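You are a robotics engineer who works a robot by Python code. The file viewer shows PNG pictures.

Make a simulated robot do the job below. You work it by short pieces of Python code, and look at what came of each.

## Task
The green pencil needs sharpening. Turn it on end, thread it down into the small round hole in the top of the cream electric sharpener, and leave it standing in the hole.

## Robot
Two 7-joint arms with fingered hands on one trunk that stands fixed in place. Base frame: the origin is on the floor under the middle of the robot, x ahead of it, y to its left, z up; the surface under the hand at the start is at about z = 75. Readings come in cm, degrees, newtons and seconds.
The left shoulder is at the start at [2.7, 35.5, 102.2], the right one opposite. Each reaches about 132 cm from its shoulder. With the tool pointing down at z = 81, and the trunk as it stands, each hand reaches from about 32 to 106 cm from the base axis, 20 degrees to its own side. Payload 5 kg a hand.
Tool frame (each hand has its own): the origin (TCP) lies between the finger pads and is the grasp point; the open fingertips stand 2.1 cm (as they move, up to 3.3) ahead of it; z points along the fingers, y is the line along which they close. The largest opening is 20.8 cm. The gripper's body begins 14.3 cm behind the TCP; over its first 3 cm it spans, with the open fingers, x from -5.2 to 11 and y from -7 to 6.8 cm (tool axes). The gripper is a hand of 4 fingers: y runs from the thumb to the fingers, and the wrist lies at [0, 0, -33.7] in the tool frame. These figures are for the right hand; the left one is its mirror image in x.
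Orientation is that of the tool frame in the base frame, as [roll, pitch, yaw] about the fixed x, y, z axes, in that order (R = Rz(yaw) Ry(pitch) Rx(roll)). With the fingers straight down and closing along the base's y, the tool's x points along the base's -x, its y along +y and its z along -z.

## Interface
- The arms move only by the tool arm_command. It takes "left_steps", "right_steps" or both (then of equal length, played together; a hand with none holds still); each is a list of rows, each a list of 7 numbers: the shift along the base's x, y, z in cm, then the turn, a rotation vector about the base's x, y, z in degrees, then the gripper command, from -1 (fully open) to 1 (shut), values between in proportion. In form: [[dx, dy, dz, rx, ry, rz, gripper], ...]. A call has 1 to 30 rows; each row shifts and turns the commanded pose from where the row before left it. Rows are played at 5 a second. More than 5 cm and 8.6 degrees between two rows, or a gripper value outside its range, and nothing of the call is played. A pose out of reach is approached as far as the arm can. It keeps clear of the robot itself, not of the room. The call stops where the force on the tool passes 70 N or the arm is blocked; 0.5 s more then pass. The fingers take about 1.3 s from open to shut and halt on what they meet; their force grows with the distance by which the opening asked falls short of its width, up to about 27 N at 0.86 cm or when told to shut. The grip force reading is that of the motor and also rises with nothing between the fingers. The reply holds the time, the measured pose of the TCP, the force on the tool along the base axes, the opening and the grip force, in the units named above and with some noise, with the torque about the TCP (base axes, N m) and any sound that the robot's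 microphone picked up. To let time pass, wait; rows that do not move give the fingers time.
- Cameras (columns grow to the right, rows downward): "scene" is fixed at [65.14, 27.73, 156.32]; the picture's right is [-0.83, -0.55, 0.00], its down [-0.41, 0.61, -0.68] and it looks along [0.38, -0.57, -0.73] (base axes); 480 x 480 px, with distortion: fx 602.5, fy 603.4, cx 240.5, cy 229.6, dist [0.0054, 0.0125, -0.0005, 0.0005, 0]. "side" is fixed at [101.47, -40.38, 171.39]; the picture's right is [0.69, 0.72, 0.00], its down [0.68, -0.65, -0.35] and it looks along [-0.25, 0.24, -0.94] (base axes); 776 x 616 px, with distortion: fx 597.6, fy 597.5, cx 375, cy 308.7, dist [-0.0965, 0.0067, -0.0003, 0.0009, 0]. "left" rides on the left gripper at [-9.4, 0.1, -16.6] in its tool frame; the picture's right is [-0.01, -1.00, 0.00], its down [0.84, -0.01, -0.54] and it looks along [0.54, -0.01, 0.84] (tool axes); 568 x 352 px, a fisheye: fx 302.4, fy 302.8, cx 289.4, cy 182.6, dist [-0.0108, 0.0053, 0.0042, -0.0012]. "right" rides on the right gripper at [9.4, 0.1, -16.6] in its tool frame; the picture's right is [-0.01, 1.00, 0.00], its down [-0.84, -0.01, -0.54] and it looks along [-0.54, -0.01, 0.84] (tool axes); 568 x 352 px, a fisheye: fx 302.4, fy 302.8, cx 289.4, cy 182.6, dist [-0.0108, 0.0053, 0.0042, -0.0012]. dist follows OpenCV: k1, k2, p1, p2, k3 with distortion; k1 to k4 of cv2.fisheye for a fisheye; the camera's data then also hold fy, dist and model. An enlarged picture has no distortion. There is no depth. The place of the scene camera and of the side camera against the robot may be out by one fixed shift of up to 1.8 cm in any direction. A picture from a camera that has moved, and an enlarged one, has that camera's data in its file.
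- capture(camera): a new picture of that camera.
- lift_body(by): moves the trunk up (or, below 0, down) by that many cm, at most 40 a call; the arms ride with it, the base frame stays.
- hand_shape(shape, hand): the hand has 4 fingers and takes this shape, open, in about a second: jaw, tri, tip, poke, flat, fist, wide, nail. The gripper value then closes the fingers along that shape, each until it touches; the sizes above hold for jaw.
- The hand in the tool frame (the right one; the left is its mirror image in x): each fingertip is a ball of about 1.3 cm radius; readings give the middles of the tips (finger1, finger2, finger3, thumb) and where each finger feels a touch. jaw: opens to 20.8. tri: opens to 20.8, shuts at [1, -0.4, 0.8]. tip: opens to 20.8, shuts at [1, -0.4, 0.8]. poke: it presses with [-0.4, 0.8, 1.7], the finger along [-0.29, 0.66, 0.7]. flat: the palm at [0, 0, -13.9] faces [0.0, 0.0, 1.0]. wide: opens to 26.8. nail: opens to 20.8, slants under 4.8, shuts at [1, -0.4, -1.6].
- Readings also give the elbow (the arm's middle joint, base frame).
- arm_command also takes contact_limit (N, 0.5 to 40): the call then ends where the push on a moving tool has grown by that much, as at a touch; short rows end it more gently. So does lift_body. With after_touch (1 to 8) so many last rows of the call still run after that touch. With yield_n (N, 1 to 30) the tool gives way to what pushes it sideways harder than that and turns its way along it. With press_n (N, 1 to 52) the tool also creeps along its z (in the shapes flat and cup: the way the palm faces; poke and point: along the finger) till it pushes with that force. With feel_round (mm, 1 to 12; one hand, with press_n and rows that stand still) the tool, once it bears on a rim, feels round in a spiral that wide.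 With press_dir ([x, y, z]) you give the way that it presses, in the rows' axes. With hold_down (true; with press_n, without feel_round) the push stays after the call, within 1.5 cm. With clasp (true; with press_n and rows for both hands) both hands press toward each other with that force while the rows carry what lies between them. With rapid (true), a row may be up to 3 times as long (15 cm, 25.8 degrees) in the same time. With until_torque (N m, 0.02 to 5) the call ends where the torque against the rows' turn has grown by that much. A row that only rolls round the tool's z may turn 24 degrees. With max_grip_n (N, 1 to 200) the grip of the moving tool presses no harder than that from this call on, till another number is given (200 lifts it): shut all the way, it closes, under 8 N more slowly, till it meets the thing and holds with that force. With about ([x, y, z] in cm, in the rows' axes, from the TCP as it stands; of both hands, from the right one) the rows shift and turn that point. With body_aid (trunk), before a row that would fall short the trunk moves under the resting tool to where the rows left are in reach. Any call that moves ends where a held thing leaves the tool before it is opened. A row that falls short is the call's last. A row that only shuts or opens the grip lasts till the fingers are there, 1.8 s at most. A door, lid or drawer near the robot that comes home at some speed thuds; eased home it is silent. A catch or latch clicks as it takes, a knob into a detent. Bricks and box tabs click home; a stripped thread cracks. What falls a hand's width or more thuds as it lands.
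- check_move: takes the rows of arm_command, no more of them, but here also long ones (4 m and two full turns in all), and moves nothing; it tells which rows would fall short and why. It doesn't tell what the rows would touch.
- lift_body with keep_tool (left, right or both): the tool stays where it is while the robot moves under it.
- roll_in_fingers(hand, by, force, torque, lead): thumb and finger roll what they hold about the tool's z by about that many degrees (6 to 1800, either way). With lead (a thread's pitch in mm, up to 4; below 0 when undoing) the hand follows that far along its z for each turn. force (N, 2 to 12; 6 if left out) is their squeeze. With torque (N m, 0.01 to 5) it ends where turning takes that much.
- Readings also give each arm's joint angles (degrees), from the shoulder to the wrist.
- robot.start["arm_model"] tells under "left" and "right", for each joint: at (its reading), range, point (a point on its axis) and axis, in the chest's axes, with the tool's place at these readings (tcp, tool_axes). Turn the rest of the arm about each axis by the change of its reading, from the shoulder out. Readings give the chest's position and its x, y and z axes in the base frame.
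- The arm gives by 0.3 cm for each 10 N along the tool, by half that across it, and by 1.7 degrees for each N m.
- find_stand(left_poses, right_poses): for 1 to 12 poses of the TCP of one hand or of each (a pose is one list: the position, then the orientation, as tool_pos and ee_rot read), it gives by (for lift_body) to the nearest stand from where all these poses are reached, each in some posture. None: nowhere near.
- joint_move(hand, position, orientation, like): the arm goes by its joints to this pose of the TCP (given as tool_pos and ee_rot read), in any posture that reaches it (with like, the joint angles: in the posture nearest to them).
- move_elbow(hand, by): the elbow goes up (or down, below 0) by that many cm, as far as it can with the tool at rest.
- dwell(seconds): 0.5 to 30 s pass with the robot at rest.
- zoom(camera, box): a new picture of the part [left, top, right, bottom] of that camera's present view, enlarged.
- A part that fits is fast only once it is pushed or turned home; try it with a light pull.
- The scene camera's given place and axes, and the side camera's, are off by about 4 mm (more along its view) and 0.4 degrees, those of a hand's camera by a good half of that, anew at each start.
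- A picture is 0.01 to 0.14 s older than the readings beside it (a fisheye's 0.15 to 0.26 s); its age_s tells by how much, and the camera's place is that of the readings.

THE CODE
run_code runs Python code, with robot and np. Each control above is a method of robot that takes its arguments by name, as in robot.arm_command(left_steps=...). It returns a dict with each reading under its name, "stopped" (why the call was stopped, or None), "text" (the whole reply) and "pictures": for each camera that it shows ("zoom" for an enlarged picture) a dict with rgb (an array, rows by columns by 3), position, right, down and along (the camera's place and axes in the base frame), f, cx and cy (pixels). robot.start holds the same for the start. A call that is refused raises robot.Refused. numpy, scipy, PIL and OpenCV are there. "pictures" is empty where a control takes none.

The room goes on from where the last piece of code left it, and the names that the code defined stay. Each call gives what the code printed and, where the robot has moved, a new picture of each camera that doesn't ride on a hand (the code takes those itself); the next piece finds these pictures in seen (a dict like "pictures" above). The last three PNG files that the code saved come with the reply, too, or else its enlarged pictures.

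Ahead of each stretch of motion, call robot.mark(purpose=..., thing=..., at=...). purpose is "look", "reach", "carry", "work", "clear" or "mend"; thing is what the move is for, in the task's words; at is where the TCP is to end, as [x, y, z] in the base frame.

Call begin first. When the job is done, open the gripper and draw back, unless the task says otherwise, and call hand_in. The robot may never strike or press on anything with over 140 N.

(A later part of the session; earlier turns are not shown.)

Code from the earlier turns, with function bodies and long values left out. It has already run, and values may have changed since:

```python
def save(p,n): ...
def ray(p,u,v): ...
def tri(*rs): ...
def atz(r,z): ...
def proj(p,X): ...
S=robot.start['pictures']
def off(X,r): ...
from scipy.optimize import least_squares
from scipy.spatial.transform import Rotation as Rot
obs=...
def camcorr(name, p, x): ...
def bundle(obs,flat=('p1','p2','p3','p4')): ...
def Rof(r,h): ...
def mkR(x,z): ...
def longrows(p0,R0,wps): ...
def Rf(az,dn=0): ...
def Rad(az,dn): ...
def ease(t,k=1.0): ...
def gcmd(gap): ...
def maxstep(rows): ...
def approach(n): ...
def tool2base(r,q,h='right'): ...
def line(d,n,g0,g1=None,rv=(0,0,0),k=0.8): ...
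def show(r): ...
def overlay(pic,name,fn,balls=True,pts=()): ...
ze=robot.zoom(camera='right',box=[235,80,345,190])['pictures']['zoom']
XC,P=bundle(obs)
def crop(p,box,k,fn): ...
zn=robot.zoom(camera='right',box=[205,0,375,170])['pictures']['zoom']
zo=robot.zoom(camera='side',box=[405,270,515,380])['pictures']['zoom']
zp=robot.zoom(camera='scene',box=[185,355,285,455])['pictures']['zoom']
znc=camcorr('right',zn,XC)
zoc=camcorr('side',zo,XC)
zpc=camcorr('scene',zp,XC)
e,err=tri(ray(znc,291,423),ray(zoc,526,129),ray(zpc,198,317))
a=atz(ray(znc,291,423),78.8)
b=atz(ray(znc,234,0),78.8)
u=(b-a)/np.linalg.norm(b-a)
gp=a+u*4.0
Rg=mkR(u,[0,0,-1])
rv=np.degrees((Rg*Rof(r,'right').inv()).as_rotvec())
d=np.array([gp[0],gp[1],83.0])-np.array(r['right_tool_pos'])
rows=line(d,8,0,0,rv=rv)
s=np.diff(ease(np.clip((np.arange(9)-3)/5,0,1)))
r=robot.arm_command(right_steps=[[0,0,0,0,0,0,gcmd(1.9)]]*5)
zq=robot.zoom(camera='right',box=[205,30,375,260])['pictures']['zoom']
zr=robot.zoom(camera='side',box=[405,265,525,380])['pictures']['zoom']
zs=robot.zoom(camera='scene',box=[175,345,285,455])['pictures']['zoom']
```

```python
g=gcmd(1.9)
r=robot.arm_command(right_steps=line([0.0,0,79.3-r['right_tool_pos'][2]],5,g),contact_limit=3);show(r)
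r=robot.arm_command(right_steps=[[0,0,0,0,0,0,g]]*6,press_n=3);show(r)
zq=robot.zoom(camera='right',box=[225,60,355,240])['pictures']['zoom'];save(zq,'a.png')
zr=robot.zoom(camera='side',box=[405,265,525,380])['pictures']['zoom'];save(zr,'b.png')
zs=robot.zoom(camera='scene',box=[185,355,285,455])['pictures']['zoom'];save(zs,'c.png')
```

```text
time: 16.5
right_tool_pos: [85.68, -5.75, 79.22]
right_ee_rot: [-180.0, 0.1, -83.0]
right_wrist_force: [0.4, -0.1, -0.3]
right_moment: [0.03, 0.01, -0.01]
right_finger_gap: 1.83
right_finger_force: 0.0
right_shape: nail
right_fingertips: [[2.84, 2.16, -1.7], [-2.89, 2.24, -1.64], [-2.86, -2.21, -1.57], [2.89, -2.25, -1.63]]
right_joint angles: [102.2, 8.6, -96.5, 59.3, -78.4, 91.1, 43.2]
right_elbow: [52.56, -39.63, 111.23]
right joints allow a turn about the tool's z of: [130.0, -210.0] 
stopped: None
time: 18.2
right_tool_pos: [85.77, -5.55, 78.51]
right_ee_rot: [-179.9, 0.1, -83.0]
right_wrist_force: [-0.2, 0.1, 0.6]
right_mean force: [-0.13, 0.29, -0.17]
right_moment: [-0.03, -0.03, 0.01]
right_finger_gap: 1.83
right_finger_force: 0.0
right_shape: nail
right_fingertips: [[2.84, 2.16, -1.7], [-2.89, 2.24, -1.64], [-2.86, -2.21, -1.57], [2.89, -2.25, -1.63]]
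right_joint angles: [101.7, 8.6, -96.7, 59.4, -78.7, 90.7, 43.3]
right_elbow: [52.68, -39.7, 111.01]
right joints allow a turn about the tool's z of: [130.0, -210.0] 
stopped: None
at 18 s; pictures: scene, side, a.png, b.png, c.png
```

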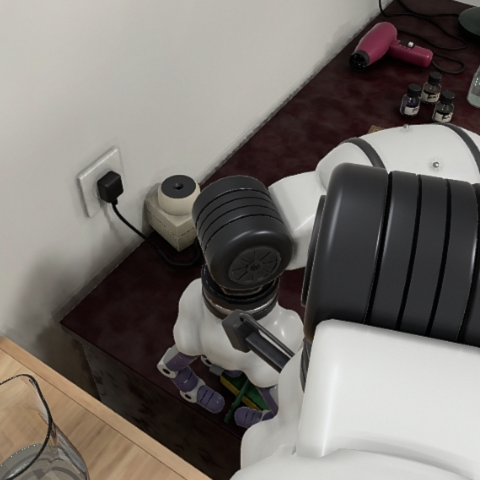

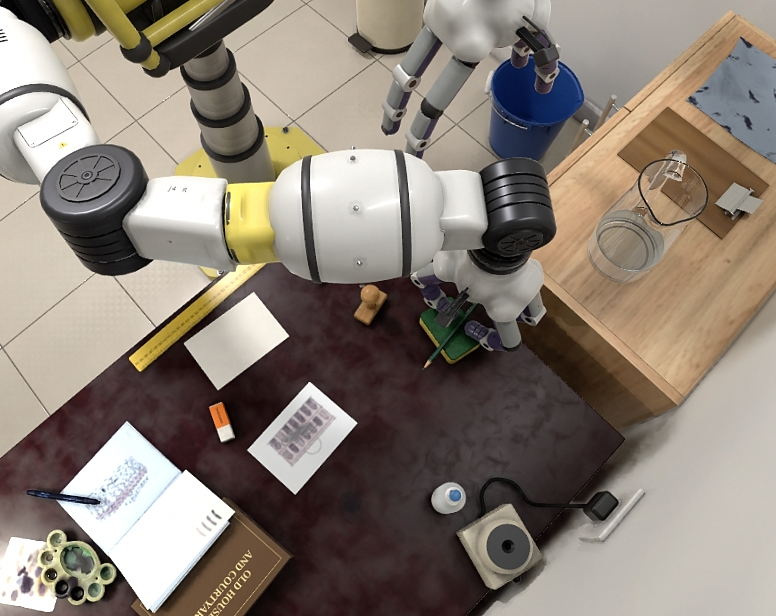

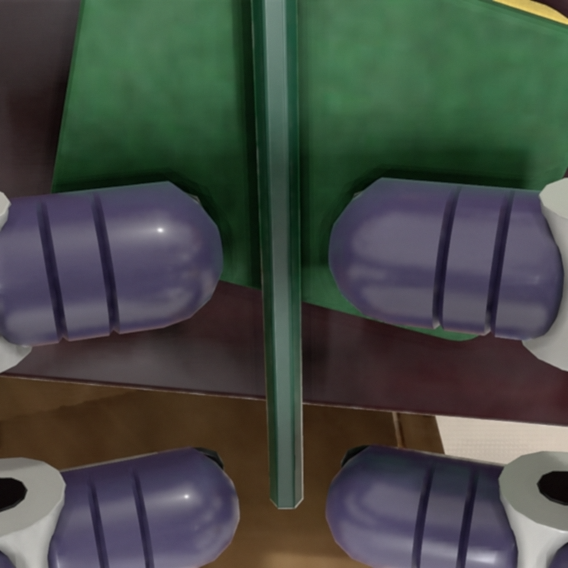

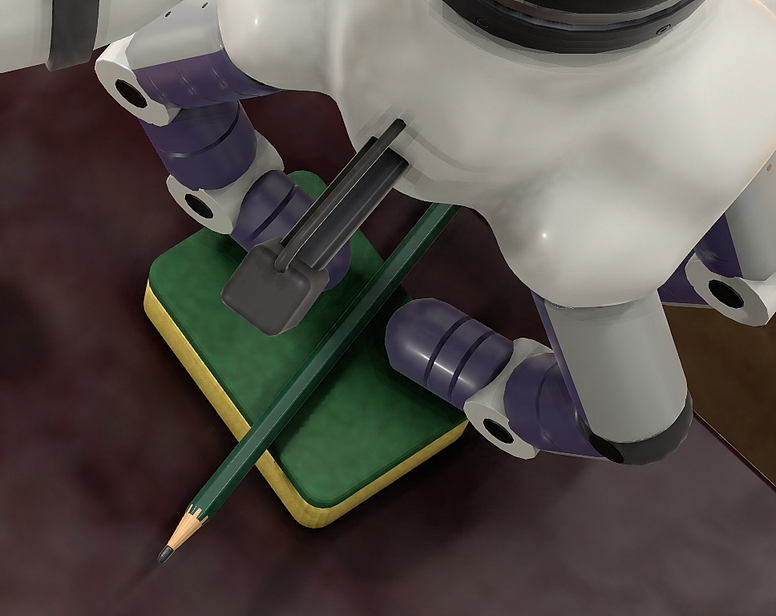

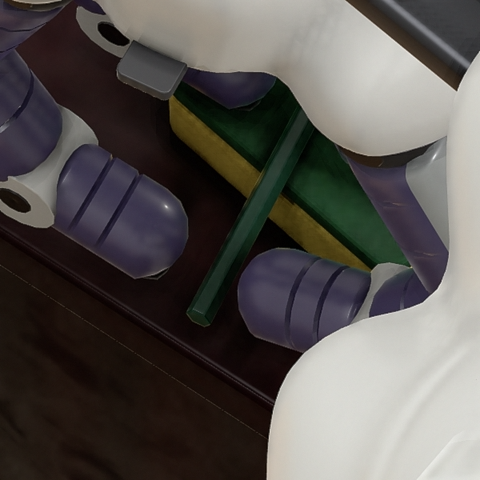

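```python
r=robot.arm_command(right_steps=[[0,0,0,0,0,0,g]]*8,press_n=3);show(r)
zq=robot.zoom(camera='right',box=[225,60,355,240])['pictures']['zoom'];save(zq,'a.png')
zs=robot.zoom(camera='scene',box=[185,355,285,455])['pictures']['zoom'];save(zs,'c.png')
```

```text
time: 20.1
right_tool_pos: [85.77, -5.65, 77.77]
right_ee_rot: [-179.9, 0.0, -83.0]
right_wrist_force: [0.1, -0.3, 2.2]
right_mean force: [-0.08, 0.34, 0.19]
right_moment: [-0.05, -0.01, -0.04]
right_finger_gap: 1.83
right_finger_force: 0.2
right_shape: nail
right_fingertips: [[2.84, 2.16, -1.7], [-2.89, 2.24, -1.64], [-2.86, -2.21, -1.57], [2.89, -2.25, -1.63]]
right_joint angles: [101.3, 8.7, -96.9, 59.6, -79.0, 90.2, 43.4]
right_elbow: [52.93, -39.76, 110.28]
right joints allow a turn about the tool's z of: [130.0, -210.0] 
stopped: None
at 20 s; pictures: scene, side, a.png, c.png
```

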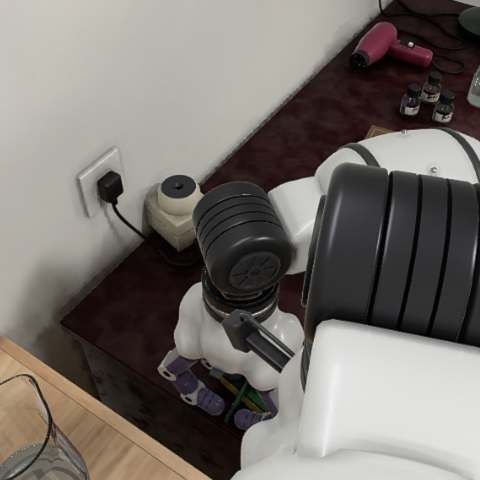

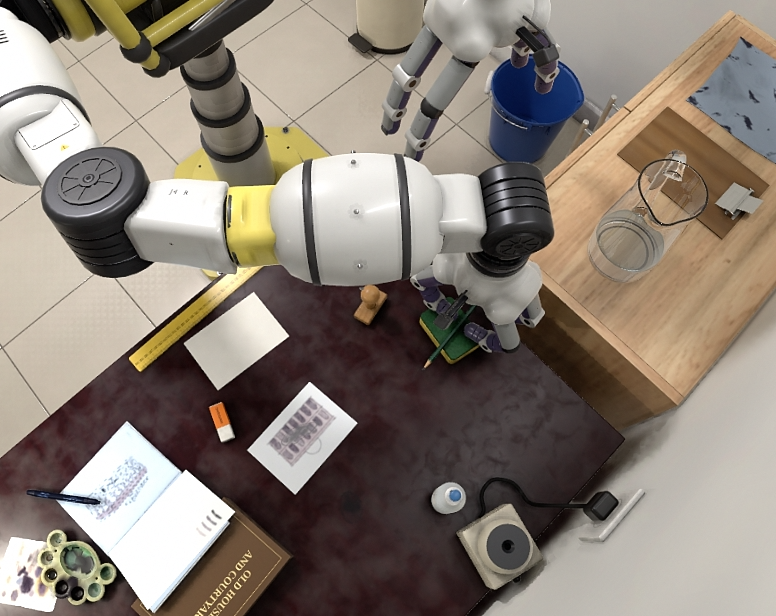

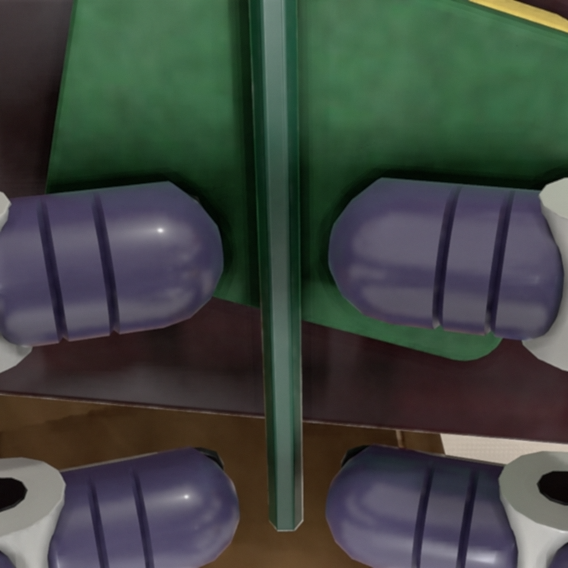

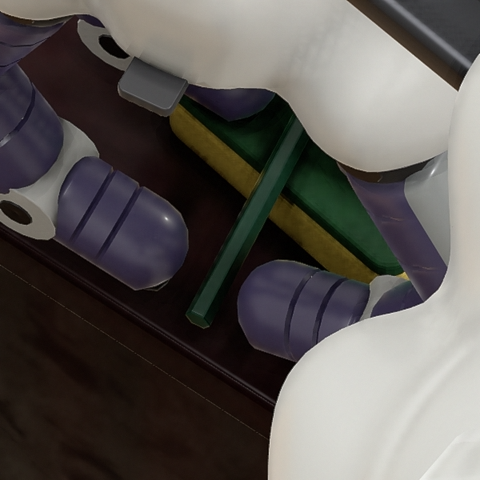

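```python
r=robot.arm_command(right_steps=[[0,0,0,0,0,0,1.0]]*7,press_n=3,max_grip_n=5);show(r)
zq=robot.zoom(camera='right',box=[225,60,355,240])['pictures']['zoom'];save(zq,'a.png')
zr=robot.zoom(camera='side',box=[405,265,525,380])['pictures']['zoom'];save(zr,'b.png')
zs=robot.zoom(camera='scene',box=[185,355,285,455])['pictures']['zoom'];save(zs,'c.png')
```

```text
time: 22.2
right_tool_pos: [85.69, -5.64, 77.59]
right_ee_rot: [-179.9, -0.1, -83.0]
right_wrist_force: [-0.6, 0.4, 2.0]
right_mean force: [-0.26, 0.05, 3.21]
right_moment: [-0.08, 0.01, -0.02]
right_finger_gap: 0.0
right_finger_force: 4.8
right_shape: nail
right_fingertips: [[2.92, 1.05, -1.59], [-2.93, 1.19, -1.58], [-2.94, -1.23, -1.5], [2.95, -1.36, -1.66]]
right_touch: [[2.81, 0.04, -0.94], [-3.56, 0.29, -0.34], [-3.26, -0.22, -0.44], [2.97, -0.26, -0.99]]
right_joint angles: [101.3, 8.7, -96.9, 59.7, -79.1, 90.2, 43.5]
right_elbow: [52.93, -39.76, 110.28]
right joints allow a turn about the tool's z of: [130.0, -210.0] 
stopped: None
at 22 s; pictures: scene, side, a.png, b.png, c.png
```

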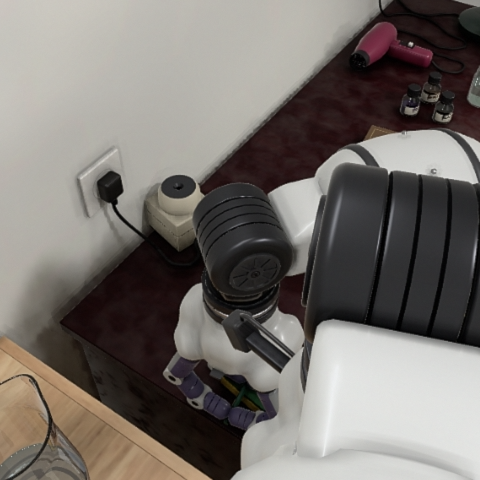

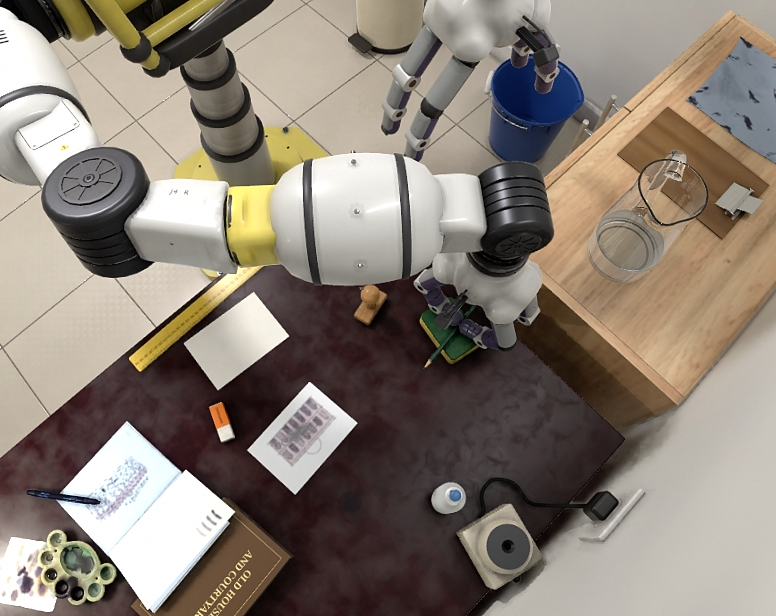

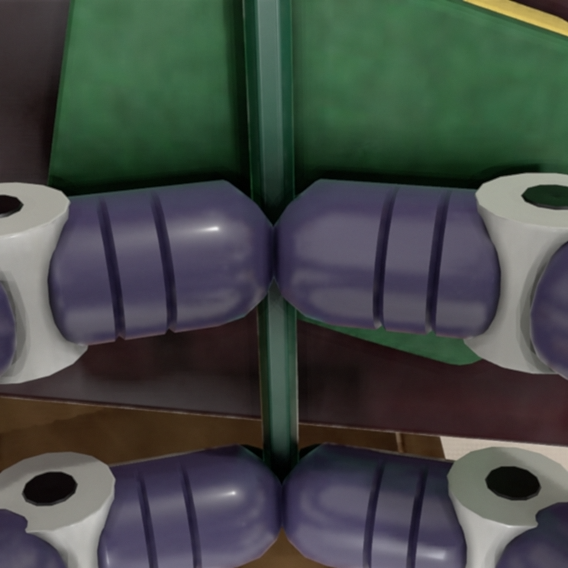

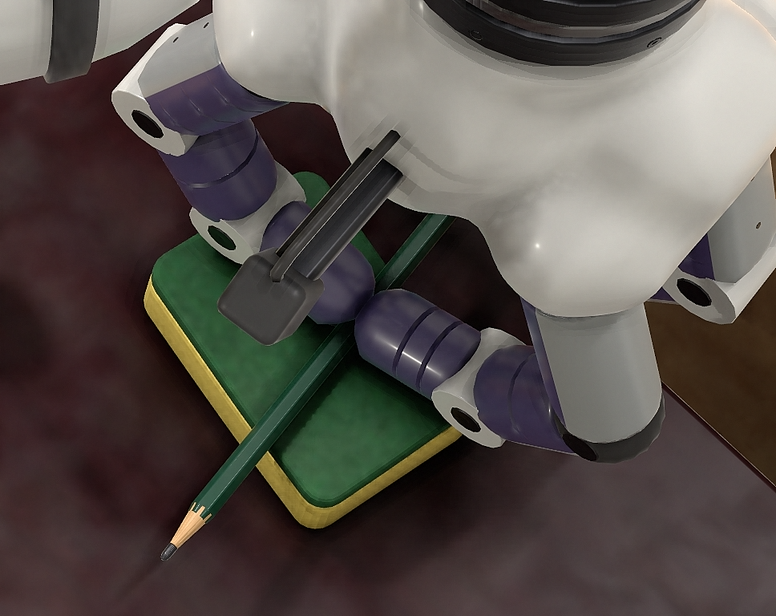

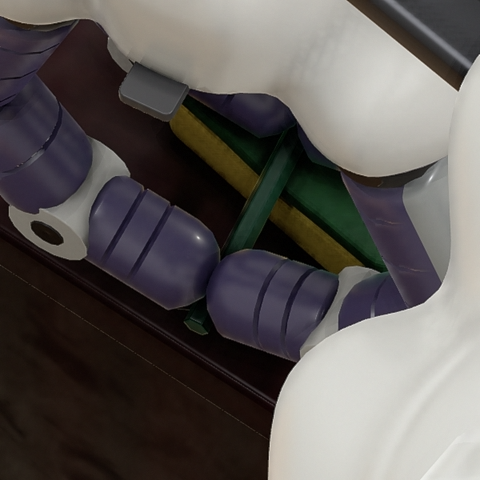

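```python
robot.mark(purpose='carry',thing='green pencil',at=[114.6,-29.0,94.5])
r=robot.arm_command(right_steps=[[0,0,a,0,0,0,1.0] for a in (0.4,0.8,0.8,0.8,0.6)]+[[0,0,0,0,0,0,1.0]]);show(r)
zq=robot.zoom(camera='right',box=[215,0,365,240])['pictures']['zoom'];save(zq,'a.png')
zr=robot.zoom(camera='side',box=[405,265,525,380])['pictures']['zoom'];save(zr,'b.png')
zs=robot.zoom(camera='scene',box=[180,345,280,445])['pictures']['zoom'];save(zs,'c.png')
```

```text
time: 23.8
right_tool_pos: [85.85, -5.68, 80.89]
right_ee_rot: [-179.9, 0.1, -83.0]
right_wrist_force: [-0.2, -0.2, -0.4]
right_moment: [0.02, -0.04, 0.04]
right_finger_gap: 0.0
right_finger_force: 4.8
right_shape: nail
right_fingertips: [[2.92, 1.05, -1.59], [-2.93, 1.19, -1.58], [-2.94, -1.23, -1.5], [3.06, -1.19, -1.65]]
right_touch: [[2.65, 0.13, -0.81], [-3.54, 0.21, -0.52], [-3.18, -0.2, -0.46], [2.99, -0.3, -0.99]]
right_joint angles: [102.9, 8.3, -96.0, 58.4, -78.1, 92.2, 42.8]
right_elbow: [52.58, -38.97, 112.27]
right joints allow a turn about the tool's z of: [130.0, -210.0] 
stopped: None
at 24 s; pictures: scene, side, a.png, b.png, c.png
```

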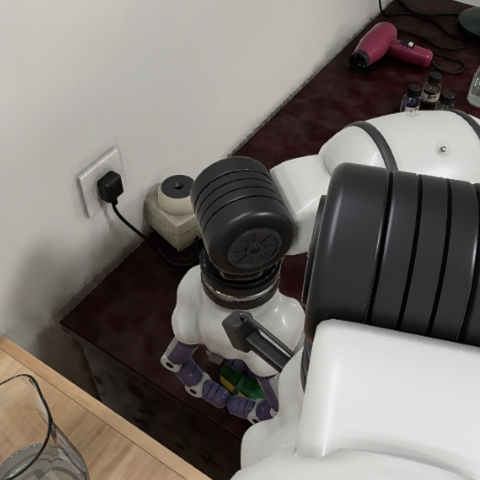

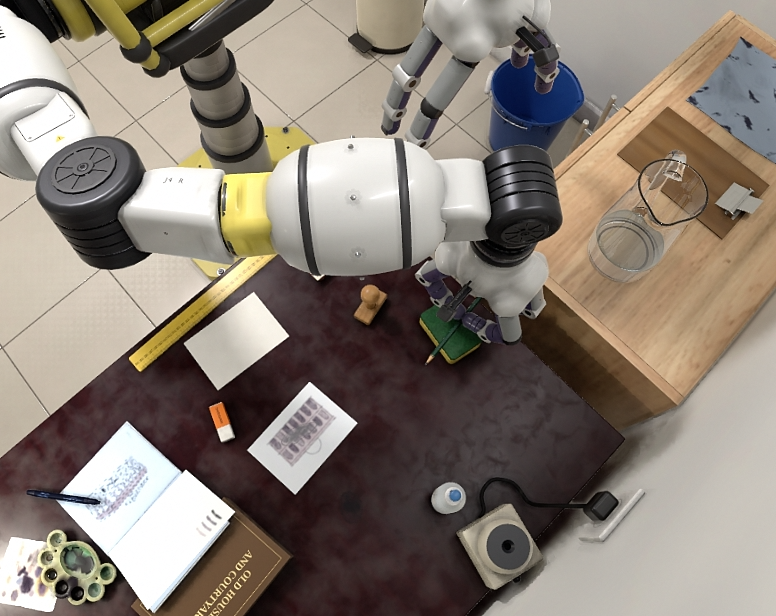

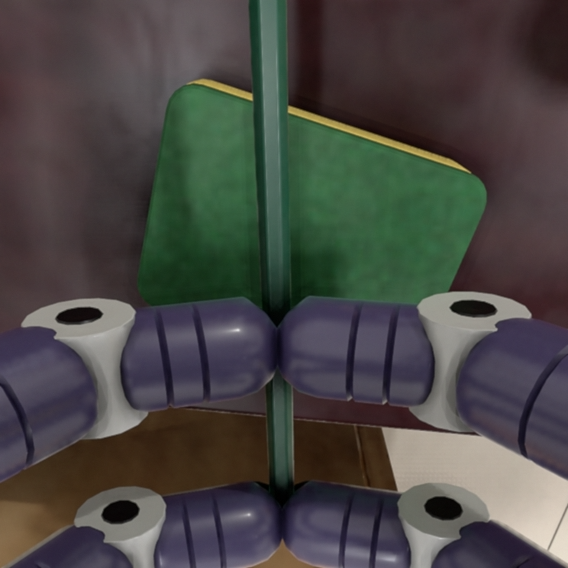

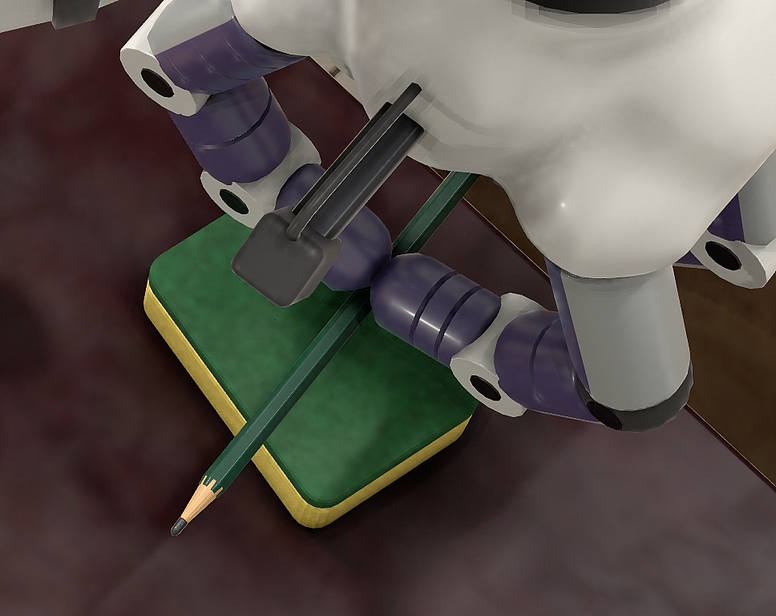

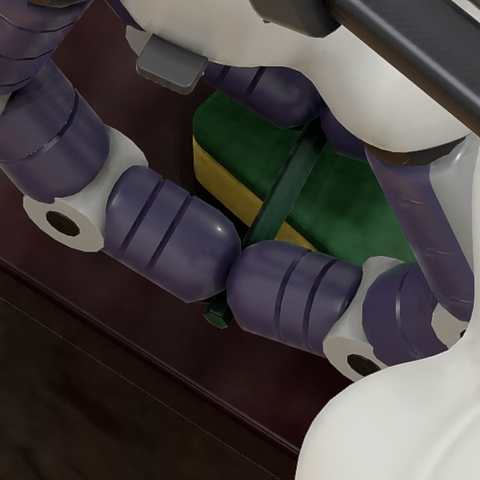

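```python
obs2={k:[o for o in v if o[1] is not ze] for k,v in obs.items()}
obs2['end2']=[('right',zn,291,423),('side',zo,526,129),('scene',zp,198,317)]
def bundle2(obs,known):
    names=list(obs);flat=('p1','p2','p3','p4','tc')
    X0=np.array([tri(*[ray(p,u,v) for c,p,u,v in obs[n]])[0] for n in names])
    def f(x):
        q=list(x[:3]/1.0)
        for i in range(4):
            s=0.25 if i<2 else 0.16
            q+=list(x[3+6*i:6+6*i]/np.array([s,s,s*1.6]))+list(x[6+6*i:9+6*i]/s)
        X=x[27:].reshape(-1,3)
        for n,Pp in zip(names,X):
            for c,p,u,v in obs[n]:
                o,d=ray(camcorr(c,p,x),u,v);w=Pp-o;L=np.linalg.norm(w)
                q+=list(np.cross(w/L,d)/(0.0008 if c in('side','scene') else np.hypot(0.0015,0.06/L)))
        zs=[X[names.index(n)][2] for n in flat]
        q+=[(z-np.mean(zs))/0.06 for z in zs]
        for n,(z,s) in known.items(): q.append((X[names.index(n)][2]-z)/s)
        return np.array(q)
    s=least_squares(f,np.r_[np.zeros(27),X0.ravel()])
    sd=np.sqrt(np.diag(np.linalg.inv(s.jac.T@s.jac)))
    print('cost',s.cost,'shift',s.x[:3]);print(s.x[3:27].reshape(4,6))
    Pn={n:s.x[27+3*i:30+3*i] for i,n in enumerate(names)}
    for i,n in enumerate(names):
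        if n in('tip','end','end2','hole','cap','p1','tc'): print(n,Pn[n],sd[27+3*i:30+3*i])
    return s.x[:27],Pn
XC,P=bundle2(obs2,{'tip':(78.42,0.12),'end':(78.42,0.12),'end2':(78.42,0.12)})
print('len',np.linalg.norm(P['tip']-P['end']))
Rn=Rof(r,'right');pn=np.array(r['right_tool_pos'])
def totool(X): return Rn.inv().apply(X-pn)
for zt_ in (-0.5,-0.7,-0.9):
    print(zt_,'tip',totool(atz(ray(camcorr('side',zr,XC),173,534),pn[2]-zt_)),'end',totool(atz(ray(camcorr('scene',zs,XC),216,319),pn[2]-zt_)),
      'hand cam',totool(atz(ray(camcorr('right',zq,XC),268,0),pn[2]-zt_)),totool(atz(ray(camcorr('right',zq,XC),281,460),pn[2]-zt_)))
```

```text
cost 15.257511028564444 shift [-1.32 -0.14 -0.03]
[[-0.27 -0.08 -0.5  -0.09 -0.03 -0.26]
 [-0.2   0.21  0.25 -0.13  0.03 -0.31]
 [-0.06 -0.07  0.18  0.08 -0.09  0.02]
 [-0.05  0.05  0.21 -0.05 -0.06  0.01]]
tip [ 85.77 -18.4   78.34] [0.11 0.09 0.1 ]
end [85.7  -1.27 78.5 ] [0.1  0.1  0.09]
hole [114.48 -29.18  85.03] [0.21 0.13 0.18]
cap [104.47 -29.95  88.45] [0.17 0.11 0.16]
p1 [ 75.73 -32.73  74.73] [0.1  0.1  0.18]
tc [118.44  -1.73  74.72] [0.23 0.16 0.17]
end2 [85.42 -1.45 78.49] [0.11 0.1  0.1 ]
len 17.134466476338456
-0.5 tip [12.83 -0.37 -0.52] end [-4.29 -0.19 -0.49] hand cam [10.   -0.34 -0.52] [-1.51 -0.24 -0.5 ]
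-0.7 tip [12.89 -0.39 -0.72] end [-4.37 -0.14 -0.69] hand cam [ 9.99 -0.34 -0.72] [-1.37 -0.24 -0.7 ]
-0.9 tip [12.94 -0.41 -0.92] end [-4.46 -0.09 -0.89] hand cam [ 9.98 -0.34 -0.92] [-1.24 -0.24 -0.9 ]
at 24 s; pictures: none, as the robot has not moved
```

```python
TIP=np.array([12.9,-0.35,-0.68]);hole=P['hole'].copy()
sdc=camcorr('side',S['side'],XC);scc=camcorr('scene',S['scene'],XC)
print('wall plate',tri(ray(sdc,645,490),ray(scc,77,177)),tri(ray(sdc,596,542),ray(scc,117,146)))
AZ=14
body=[((9.7,0,-16.6),2.3),((7,0,-21),1.5),((0,0,-19.5),5.8),((0,0,-33.7),6)]
for sx in (2.9,-2.9):
    for sy in (1,-1):
        body+=[((sx,1.3*sy,-1.6),1.3),((sx,4.8*sy,-2.4),1.9),((sx,7.5*sy,-6.5),1.9),((sx,6.5*sy,-10.5),1.7),((sx,4.5*sy,-16),2.8)]
body+=[((x,-0.3,-0.65),0.4) for x in (-4.3,5,8,11,12.9)]
def clear(p,R):
    m=99;mx=0;mz=999
    for q,rad in body:
        X=p+R.apply(q);h=np.hypot(X[0]-104.47,X[1]+29.95)
        for top,rr in ((88.5,1.2),(85.3,2.1)):
            m=min(m,np.hypot(max(h-rr,0),max(X[2]-top,0))-rad)
        mx=max(mx,X[0]+rad);mz=min(mz,X[2]-rad)
    return m,mx,mz
t0=pn+Rn.apply(TIP);t3=hole+[0,0,3.0]
def carry(n):
    w=[]
    for i in range(1,n+1):
        s=ease(i/n,0.85)
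        R=Rad(97+(AZ-97)*s,90+(7-90)*s)
        c1=t0+[3,0,9];c2=t3+[-3,4,8]
        t=(1-s)**3*t0+3*s*(1-s)**2*c1+3*s*s*(1-s)*c2+s**3*t3
        w.append((t-R.apply(TIP),R,1.0))
    return w
W=carry(24);rowsC=longrows(pn,Rn,W);print(maxstep(rowsC))
for p,R,_ in W[::2]+W[-1:]: print(p,p+R.apply(TIP),np.array(clear(p,R)))
for dd in (0,3,5,7): print(dd,np.array(clear(hole-[0,0,dd]-Rad(AZ,0).apply(TIP),Rad(AZ,0))))
ext=longrows(W[-1][0],W[-1][1],[(hole-Rad(AZ,0).apply(TIP),Rad(AZ,0),1),(hole-[0,0,6]-Rad(AZ,0).apply(TIP),Rad(AZ,0),1)])
print(robot.check_move(right_steps=rowsC+ext)['text'])
```

```text
wall plate (array([120.12, -13.52,  96.17]), [0.1, 0.1]) (array([120.05, -22.45,  95.84]), [0.14, 0.14])
(np.float64(3.65), np.float64(7.24))
[86.13 -5.65 81.32] [ 87.86 -18.44  81.81] [17.74 95.8  81.38]
[87.39 -5.61 83.17] [ 88.36 -18.49  82.9 ] [17.31 96.94 82.47]
[89.83 -5.89 86.14] [ 89.53 -18.71  84.6 ] [16.24 99.31 84.17]
[93.6  -6.88 89.88] [ 91.67 -19.25  86.66] [ 14.29 103.02  86.23]
[98.5  -8.89 93.89] [ 94.88 -20.19  88.76] [ 11.73 107.37  88.33]
[103.93 -11.95  97.62] [ 98.94 -21.53  90.51] [  8.75 111.62  90.09]
[109.01 -15.71 100.53] [103.31 -23.14  91.62] [  6.14 114.94  91.2 ]
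[112.98 -19.58 102.28] [107.37 -24.83  91.89] [  5.4  117.69  91.48]
[115.47 -22.98 102.84] [110.58 -26.39  91.38] [  6.16 119.04  90.97]
[116.6  -25.55 102.48] [112.72 -27.65  90.33] [  7.2  119.11  89.92]
[116.8  -27.22 101.67] [113.89 -28.55  89.15] [  5.96 118.5   88.75]
[116.65 -28.1  100.95] [114.39 -29.06  88.26] [  4.49 117.86  87.86]
[116.58 -28.3  100.75] [114.48 -29.18  88.03] [  4.15 117.67  87.63]
0 [  2.66 115.79  84.63]
3 [  1.76 115.79  81.63]
5 [  1.76 115.79  79.63]
7 [  1.76 115.79  77.63]
every row is in reach
right fingertips at the last pose, as now bent (base frame): [[113.1, -27.9, 89.1], [113.2, -27.8, 94.9], [113.8, -30.2, 94.9], [113.7, -30.2, 89.1]]
at 24 s; pictures: scene, side
```

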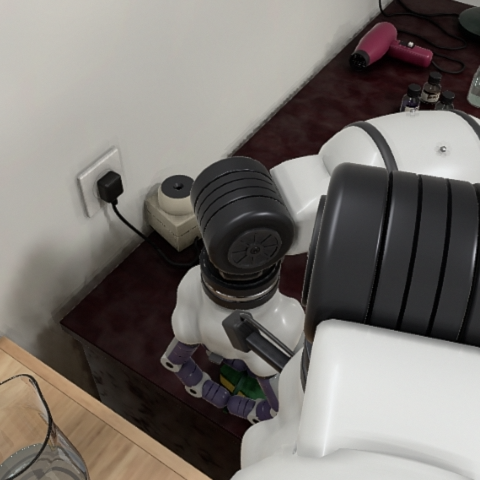

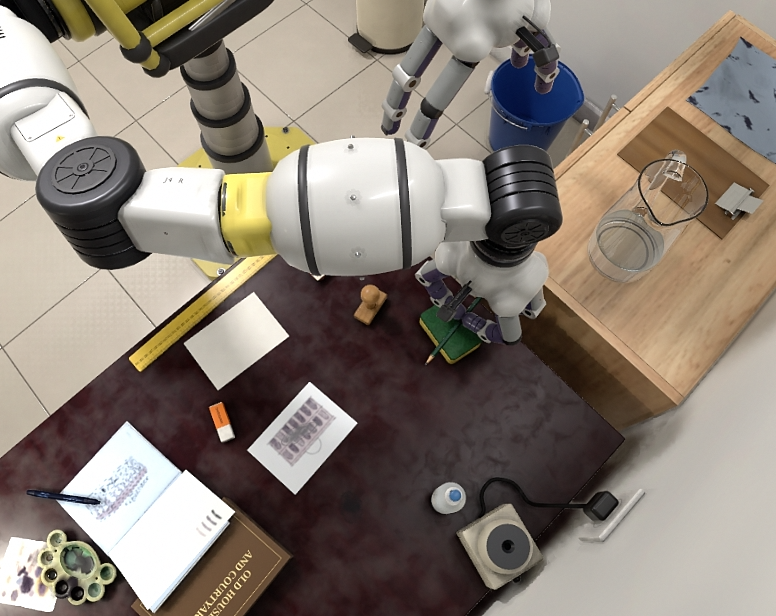

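```python
def carry(n):
    w=[]
    for i in range(1,n+1):
        s=ease(i/n,0.85)
        R=Rad(97+(AZ-97)*s,90+(7-90)*s)
        c1=t0+[0,0,9];c2=t3+[-11,4.5,8]
        t=(1-s)**3*t0+3*s*(1-s)**2*c1+3*s*s*(1-s)*c2+s**3*t3
        w.append((t-R.apply(TIP),R,1.0))
    return w
W=carry(25);rowsC=longrows(pn,Rn,W);print(maxstep(rowsC))
cl=np.array([clear(p,R) for p,R,_ in W]);print(cl[:,0].min(),cl[:,1].max(),cl[:,2].min())
c=robot.check_move(right_steps=rowsC+ext)['text'];print(c)
if c.startswith('every row') and cl[:,0].min()>2.5 and cl[:,1].max()<118:
    r=robot.arm_command(right_steps=rowsC);show(r)
    y1=robot.zoom(camera='scene',box=[125,70,265,210])['pictures']['zoom'];save(y1,'a.png')
    y2=robot.zoom(camera='side',box=[480,520,585,615])['pictures']['zoom'];save(y2,'b.png')
    y3=robot.zoom(camera='right',box=[215,0,365,240])['pictures']['zoom'];save(y3,'c.png')
```

```text
(np.float64(3.24), np.float64(6.97))
4.120534939333134 117.67106548281274 81.36964920762506
every row is in reach
right fingertips at the last pose, as now bent (base frame): [[113.1, -27.9, 89.1], [113.2, -27.8, 94.9], [113.8, -30.1, 94.9], [113.7, -30.1, 89.1]]
time: 29.5
right_tool_pos: [116.31, -28.18, 100.87]
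right_ee_rot: [179.6, 83.0, -166.4]
right_wrist_force: [0.1, -0.2, 0.1]
right_moment: [0.03, 0.0, 0.03]
right_finger_gap: 0.0
right_finger_force: 5.1
right_shape: nail
right_fingertips: [[2.92, 1.05, -1.59], [-2.93, 1.19, -1.58], [-2.94, -1.23, -1.5], [3.06, -1.19, -1.65]]
right_touch: [[2.62, 0.21, -0.67], [-3.51, 0.2, -0.51], [-2.98, -0.3, -0.52], [3.06, -0.23, -0.88]]
right_joint angles: [83.2, 36.2, -73.1, 77.2, -156.0, 30.4, 146.1]
right_elbow: [45.74, -62.78, 97.6]
right joints allow a turn about the tool's z of: [100.0, -340.0] 
stopped: None
at 30 s; pictures: scene, side, a.png, b.png, c.png
```

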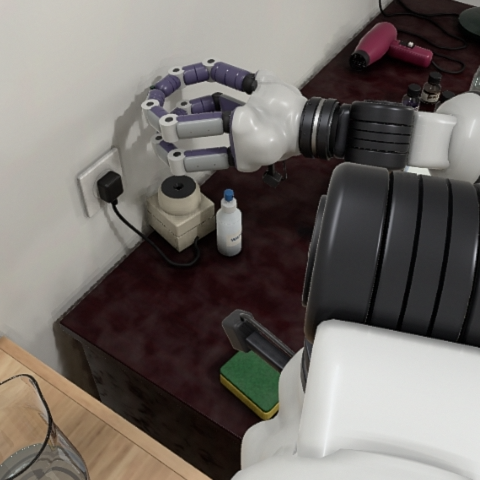

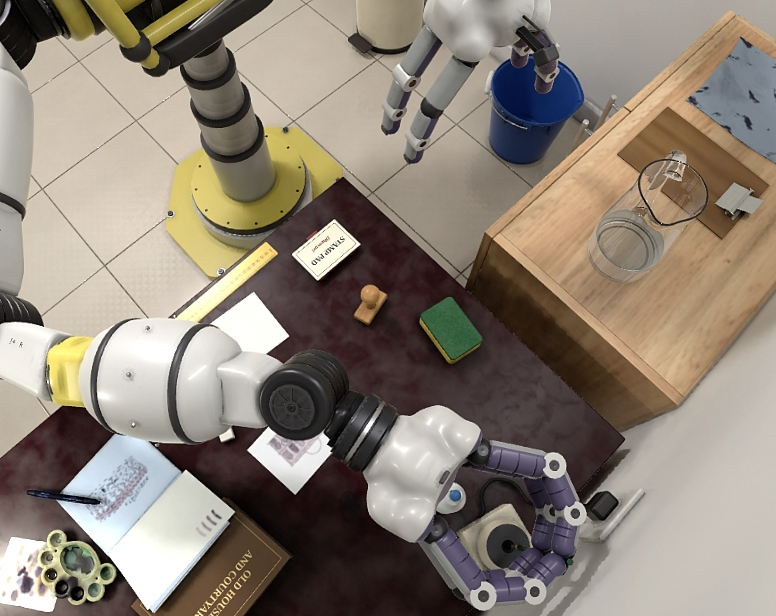

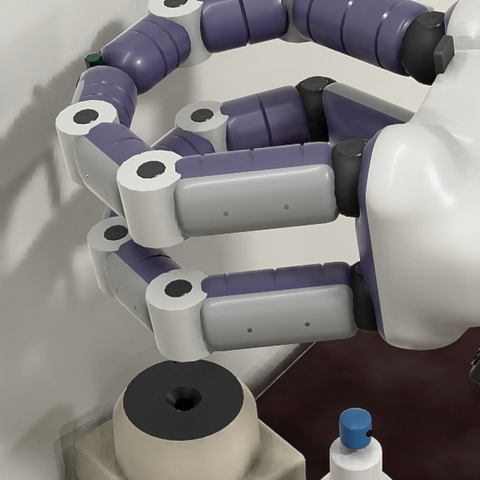

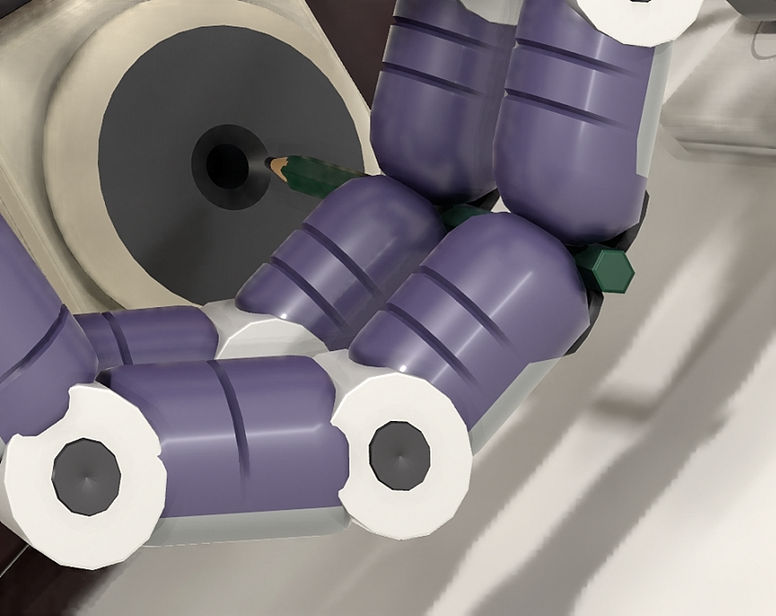

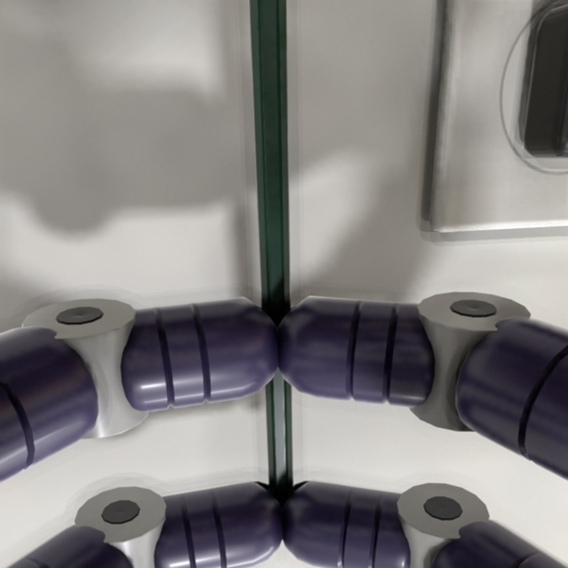

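```python
y1c=camcorr('scene',y1,XC);y2c=camcorr('side',y2,XC)
y4=robot.zoom(camera='scene',box=[130,60,190,120])['pictures']['zoom'];save(y4,'a.png')
E,err=tri(ray(y1c,93,58),ray(y2c,613,270.5));print('end',E,err)
def ontip(ry,E,L=17.13):
    o,d=ry;w=o-E;b=w@d;t=-b+np.sqrt(b*b-(w@w-L*L));return o+d*t
T=ontip(ray(y2c,268,161.5),E);print('tip',T)
H,err=tri(ray(y2c,230,167),ray(y1c,182,398));print('hole',H,err,hole)
Rn=Rof(r,'right');pn=np.array(r['right_tool_pos'])
print('in tool: end',totool(E),'tip',totool(T))
ax=(T-E)/np.linalg.norm(T-E);print('axis',ax,np.degrees(np.arccos(-ax[2])),'tool x',Rn.apply([1,0,0]))
print('commanded',W[-1][0],(Rn*W[-1][1].inv()).as_rotvec(degrees=True))
print('touch',r['right_touch'])
```

```text
end [116.88 -28.22 104.64] [0.08, 0.08]
tip [114.55 -28.85  87.68]
hole [114.49 -29.19  85.02] [0.01, 0.01] [114.48 -29.18  85.03]
in tool: end [-3.81 -0.17  0.08] tip [13.32 -0.23 -0.25]
axis [-0.14 -0.04 -0.99] 8.097886253820029 tool x [-0.12 -0.03 -0.99]
commanded [116.58 -28.3  100.75] [ 0.05  0.01 -0.  ]
touch [[2.62, 0.21, -0.67], [-3.51, 0.2, -0.51], [-2.98, -0.3, -0.52], [3.06, -0.23, -0.88]]
at 30 s; pictures: a.png
```

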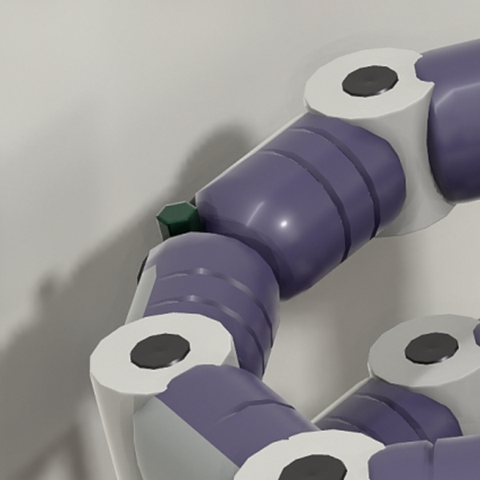

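```python
rvv=np.cross(ax,[0,0,-1]);rvv=rvv/np.linalg.norm(rvv)*np.arccos(-ax[2])
print(np.degrees(rvv))
arm=Rn.apply([12.95,-0.3,-0.5])
dT=H+[0,0,-0.4]-T
w=[];n=7
for i in range(1,n+1):
    s=ease(i/n,0.8);sr=ease(min(1,i/(n-1.5)),0.8)
    Q=Rot.from_rotvec(rvv*sr)
    w.append((pn+arm+np.array([dT[0]*sr,dT[1]*sr,dT[2]*s])-Q.apply(arm),Q*Rn,1.0))
rows=longrows(pn,Rn,w)
print(robot.check_move(right_steps=rows+[[0,0,-5,0,0,0,1]])['text'])
r=robot.arm_command(right_steps=rows,contact_limit=2.5);show(r)
y1=robot.zoom(camera='scene',box=[130,90,250,210])['pictures']['zoom'];save(y1,'a.png')
y2=robot.zoom(camera='side',box=[480,515,575,595])['pictures']['zoom'];save(y2,'b.png')
```

```text
[ 2.1  -7.82  0.  ]
every row is in reach
right fingertips at the last pose, as now bent (base frame): [[112.9, -28.3, 90.0], [112.8, -28.3, 95.8], [113.4, -30.6, 95.7], [113.4, -30.6, 89.9]]
time: 31.7
right_tool_pos: [114.62, -29.09, 97.91]
right_ee_rot: [8.4, 89.0, 22.6]
right_wrist_force: [0.4, 0.2, -0.2]
right_moment: [0.0, -0.01, 0.02]
right_finger_gap: 0.0
right_finger_force: 5.0
right_shape: nail
right_fingertips: [[2.92, 1.05, -1.59], [-2.93, 1.19, -1.58], [-2.94, -1.23, -1.5], [3.06, -1.19, -1.65]]
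right_touch: [[2.54, 0.22, -0.72], [-3.54, 0.25, -0.54], [-2.93, -0.31, -0.55], [2.92, -0.2, -0.88]]
right_joint angles: [58.1, 27.1, -37.0, 80.8, -163.9, 29.0, 121.4]
right_elbow: [42.91, -56.83, 79.25]
right joints allow a turn about the tool's z of: [130.0, -290.0] 
stopped: None
at 32 s; pictures: scene, side, a.png, b.png
```

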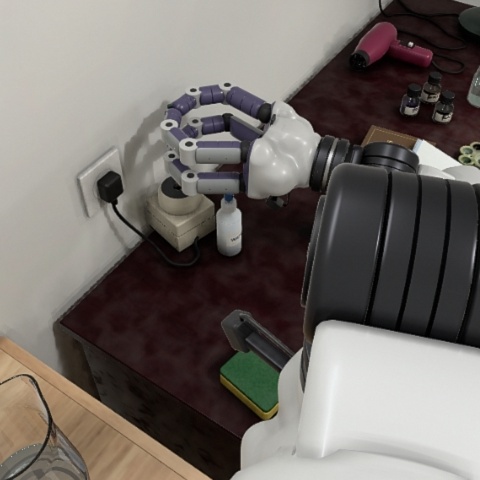

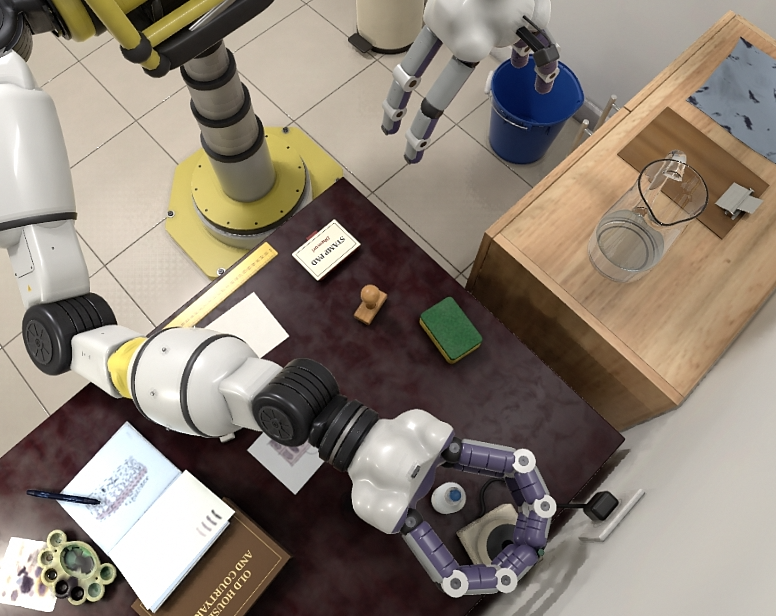

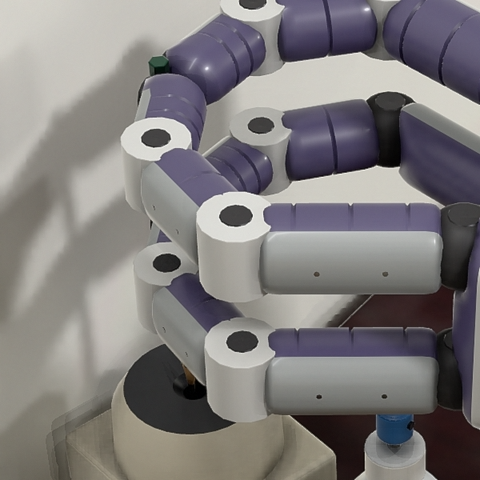

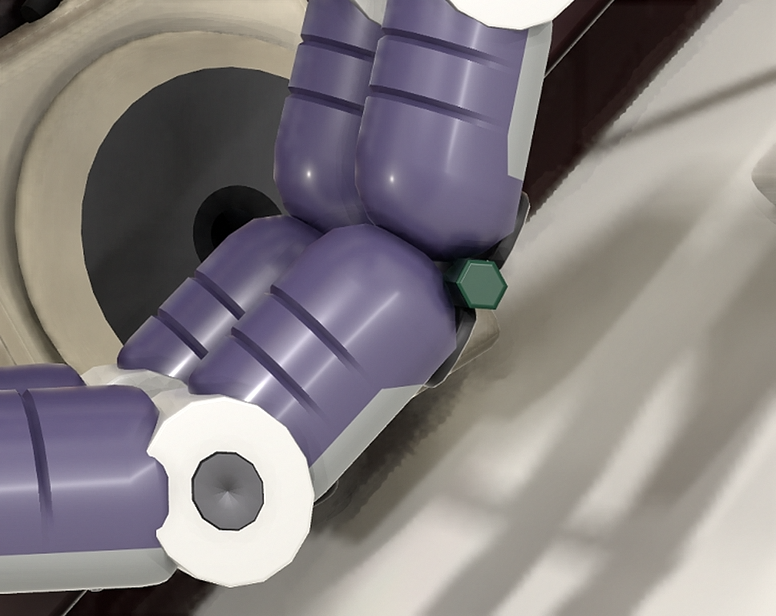

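```python
AM=robot.start['arm_model']['right']
at=np.array(AM['at']);PT=np.array(AM['point']);AXS=np.array(AM['axis']);AXS/=np.linalg.norm(AXS,axis=1)[:,None];RG=np.array(AM['range'])
TA=np.array(AM['tool_axes']).T
cp=np.array(r['chest position']);CA=np.array(r['chest axes']).T;print(cp,CA)
def fk(q,dz=0):
    Rm=np.eye(3);t=np.zeros(3);pts=[];axs=[]
    for i in range(7):
        pts.append(Rm@PT[i]+t);axs.append(Rm@AXS[i])
        Ri=Rot.from_rotvec(AXS[i]*np.radians(q[i]-at[i])).as_matrix()
        t=t+Rm@(PT[i]-Ri@PT[i]);Rm=Rm@Ri
    o=cp+[0,0,dz]
    return CA@(Rm@np.array(AM['tcp'])+t)+o,Rot.from_matrix(CA@Rm@TA),np.array(pts)@CA.T+o,np.array(axs)@CA.T
q0=np.array(r['right_joint angles']);p_,R_,pts_,axs_=fk(q0)
print(p_,r['right_tool_pos'],(R_*Rof(r,'right').inv()).as_rotvec(degrees=True),pts_[3],r['right_elbow'])
def ik(p,R,q,dz,j5):
    def f(x):
        a,b,_,_=fk(x,dz);return np.r_[a-p,(b*R.inv()).as_rotvec(degrees=True),(x[4]-j5)*0.2]
    s=least_squares(f,q);return s.x,s.cost
def armclear(q,dz):
    _,_,pp,aa=fk(q,dz);e,w=pp[3],pp[5];u=(w-e)/np.linalg.norm(w-e);m=99
    for s_,rad in ((0,7.8),(6,5.2),(12,4.8),(17,4.8),(23,6.5),(28,6.9),(33,6.5),(40,4.5),(47,6.5)):
        X=e+u*s_;m=min(m,np.hypot(max(51-X[0],0),max(X[2]-74.8,0))-rad)
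    return m
Rv=R_
for az_add in (0,8):
  Q=Rot.from_rotvec([0,0,np.radians(az_add)])
  for dz in (0,-5,-10,-15,-20):
    out=[]
    for dd in (0,3,5):
        q,c=ik(p_-[0,0,dd],Q*Rv,q0,dz,-163.9);out.append((dd,fk(q,dz)[2][3].round(0).tolist(),round(armclear(q,dz),1),round(c,2)))
    print(az_add,dz,out)
y5=robot.zoom(camera='side',box=[0,250,330,500])['pictures']['zoom'];save(y5,'a.png')
E2,err=tri(ray(camcorr('scene',y1,XC),158,61),ray(camcorr('side',y2,XC),483,284));print('end',E2,err,H)
```

```text
[  0.7    0.01 102.2 ] [[ 1.    0.    0.03]
 [ 0.    1.    0.  ]
 [-0.03 -0.    1.  ]]
[114.71 -29.03  97.87] [114.62, -29.09, 97.91] [ 0.06 -0.06 -0.02] [ 43.06 -56.75  79.09] [42.91, -56.83, 79.25]
0 0 [(0, [43.0, -57.0, 79.0], np.float64(1.2), np.float64(0.0)), (3, [42.0, -55.0, 76.0], np.float64(0.1), np.float64(0.0)), (5, [42.0, -54.0, 75.0], np.float64(-0.5), np.float64(0.0))]
0 -5 [(0, [44.0, -60.0, 81.0], np.float64(1.1), np.float64(0.0)), (3, [44.0, -58.0, 76.0], np.float64(-0.6), np.float64(0.0)), (5, [43.0, -57.0, 74.0], np.float64(-1.8), np.float64(0.0))]
0 -10 [(0, [45.0, -63.0, 84.0], np.float64(3.6), np.float64(0.0)), (3, [45.0, -62.0, 79.0], np.float64(-0.2), np.float64(0.0)), (5, [44.0, -60.0, 76.0], np.float64(-1.7), np.float64(0.0))]
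0 -15 [(0, [44.0, -65.0, 90.0], np.float64(8.5), np.float64(0.0)), (3, [45.0, -64.0, 83.0], np.float64(2.8), np.float64(0.0)), (5, [45.0, -63.0, 79.0], np.float64(-0.1), np.float64(0.0))]
0 -20 [(0, [43.0, -64.0, 95.0], np.float64(13.5), np.float64(0.0)), (3, [44.0, -65.0, 89.0], np.float64(7.8), np.float64(0.0)), (5, [44.0, -65.0, 85.0], np.float64(4.1), np.float64(0.0))]
8 0 [(0, [43.0, -65.0, 91.0], np.float64(10.4), np.float64(0.0)), (3, [43.0, -64.0, 88.0], np.float64(7.9), np.float64(0.0)), (5, [42.0, -64.0, 86.0], np.float64(6.5), np.float64(0.0))]
8 -5 [(0, [43.0, -66.0, 92.0], np.float64(10.8), np.float64(0.0)), (3, [43.0, -65.0, 88.0], np.float64(7.8), np.float64(0.0)), (5, [43.0, -65.0, 86.0], np.float64(6.1), np.float64(0.0))]
8 -10 [(0, [43.0, -66.0, 93.0], np.float64(11.8), np.float64(0.0)), (3, [43.0, -66.0, 89.0], np.float64(8.4), np.float64(0.0)), (5, [43.0, -66.0, 87.0], np.float64(6.4), np.float64(0.0))]
8 -15 [(0, [43.0, -66.0, 94.0], np.float64(13.1), np.float64(0.0)), (3, [43.0, -66.0, 90.0], np.float64(9.5), np.float64(0.0)), (5, [43.0, -66.0, 88.0], np.float64(7.3), np.float64(0.0))]
8 -20 [(0, [42.0, -65.0, 95.0], np.float64(14.4), np.float64(0.0)), (3, [43.0, -66.0, 92.0], np.float64(10.9), np.float64(0.0)), (5, [43.0, -66.0, 89.0], np.float64(8.6), np.float64(0.0))]
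end [114.69 -29.22 101.65] [0.06, 0.06] [114.49 -29.19  85.02]
at 32 s; pictures: a.png
```

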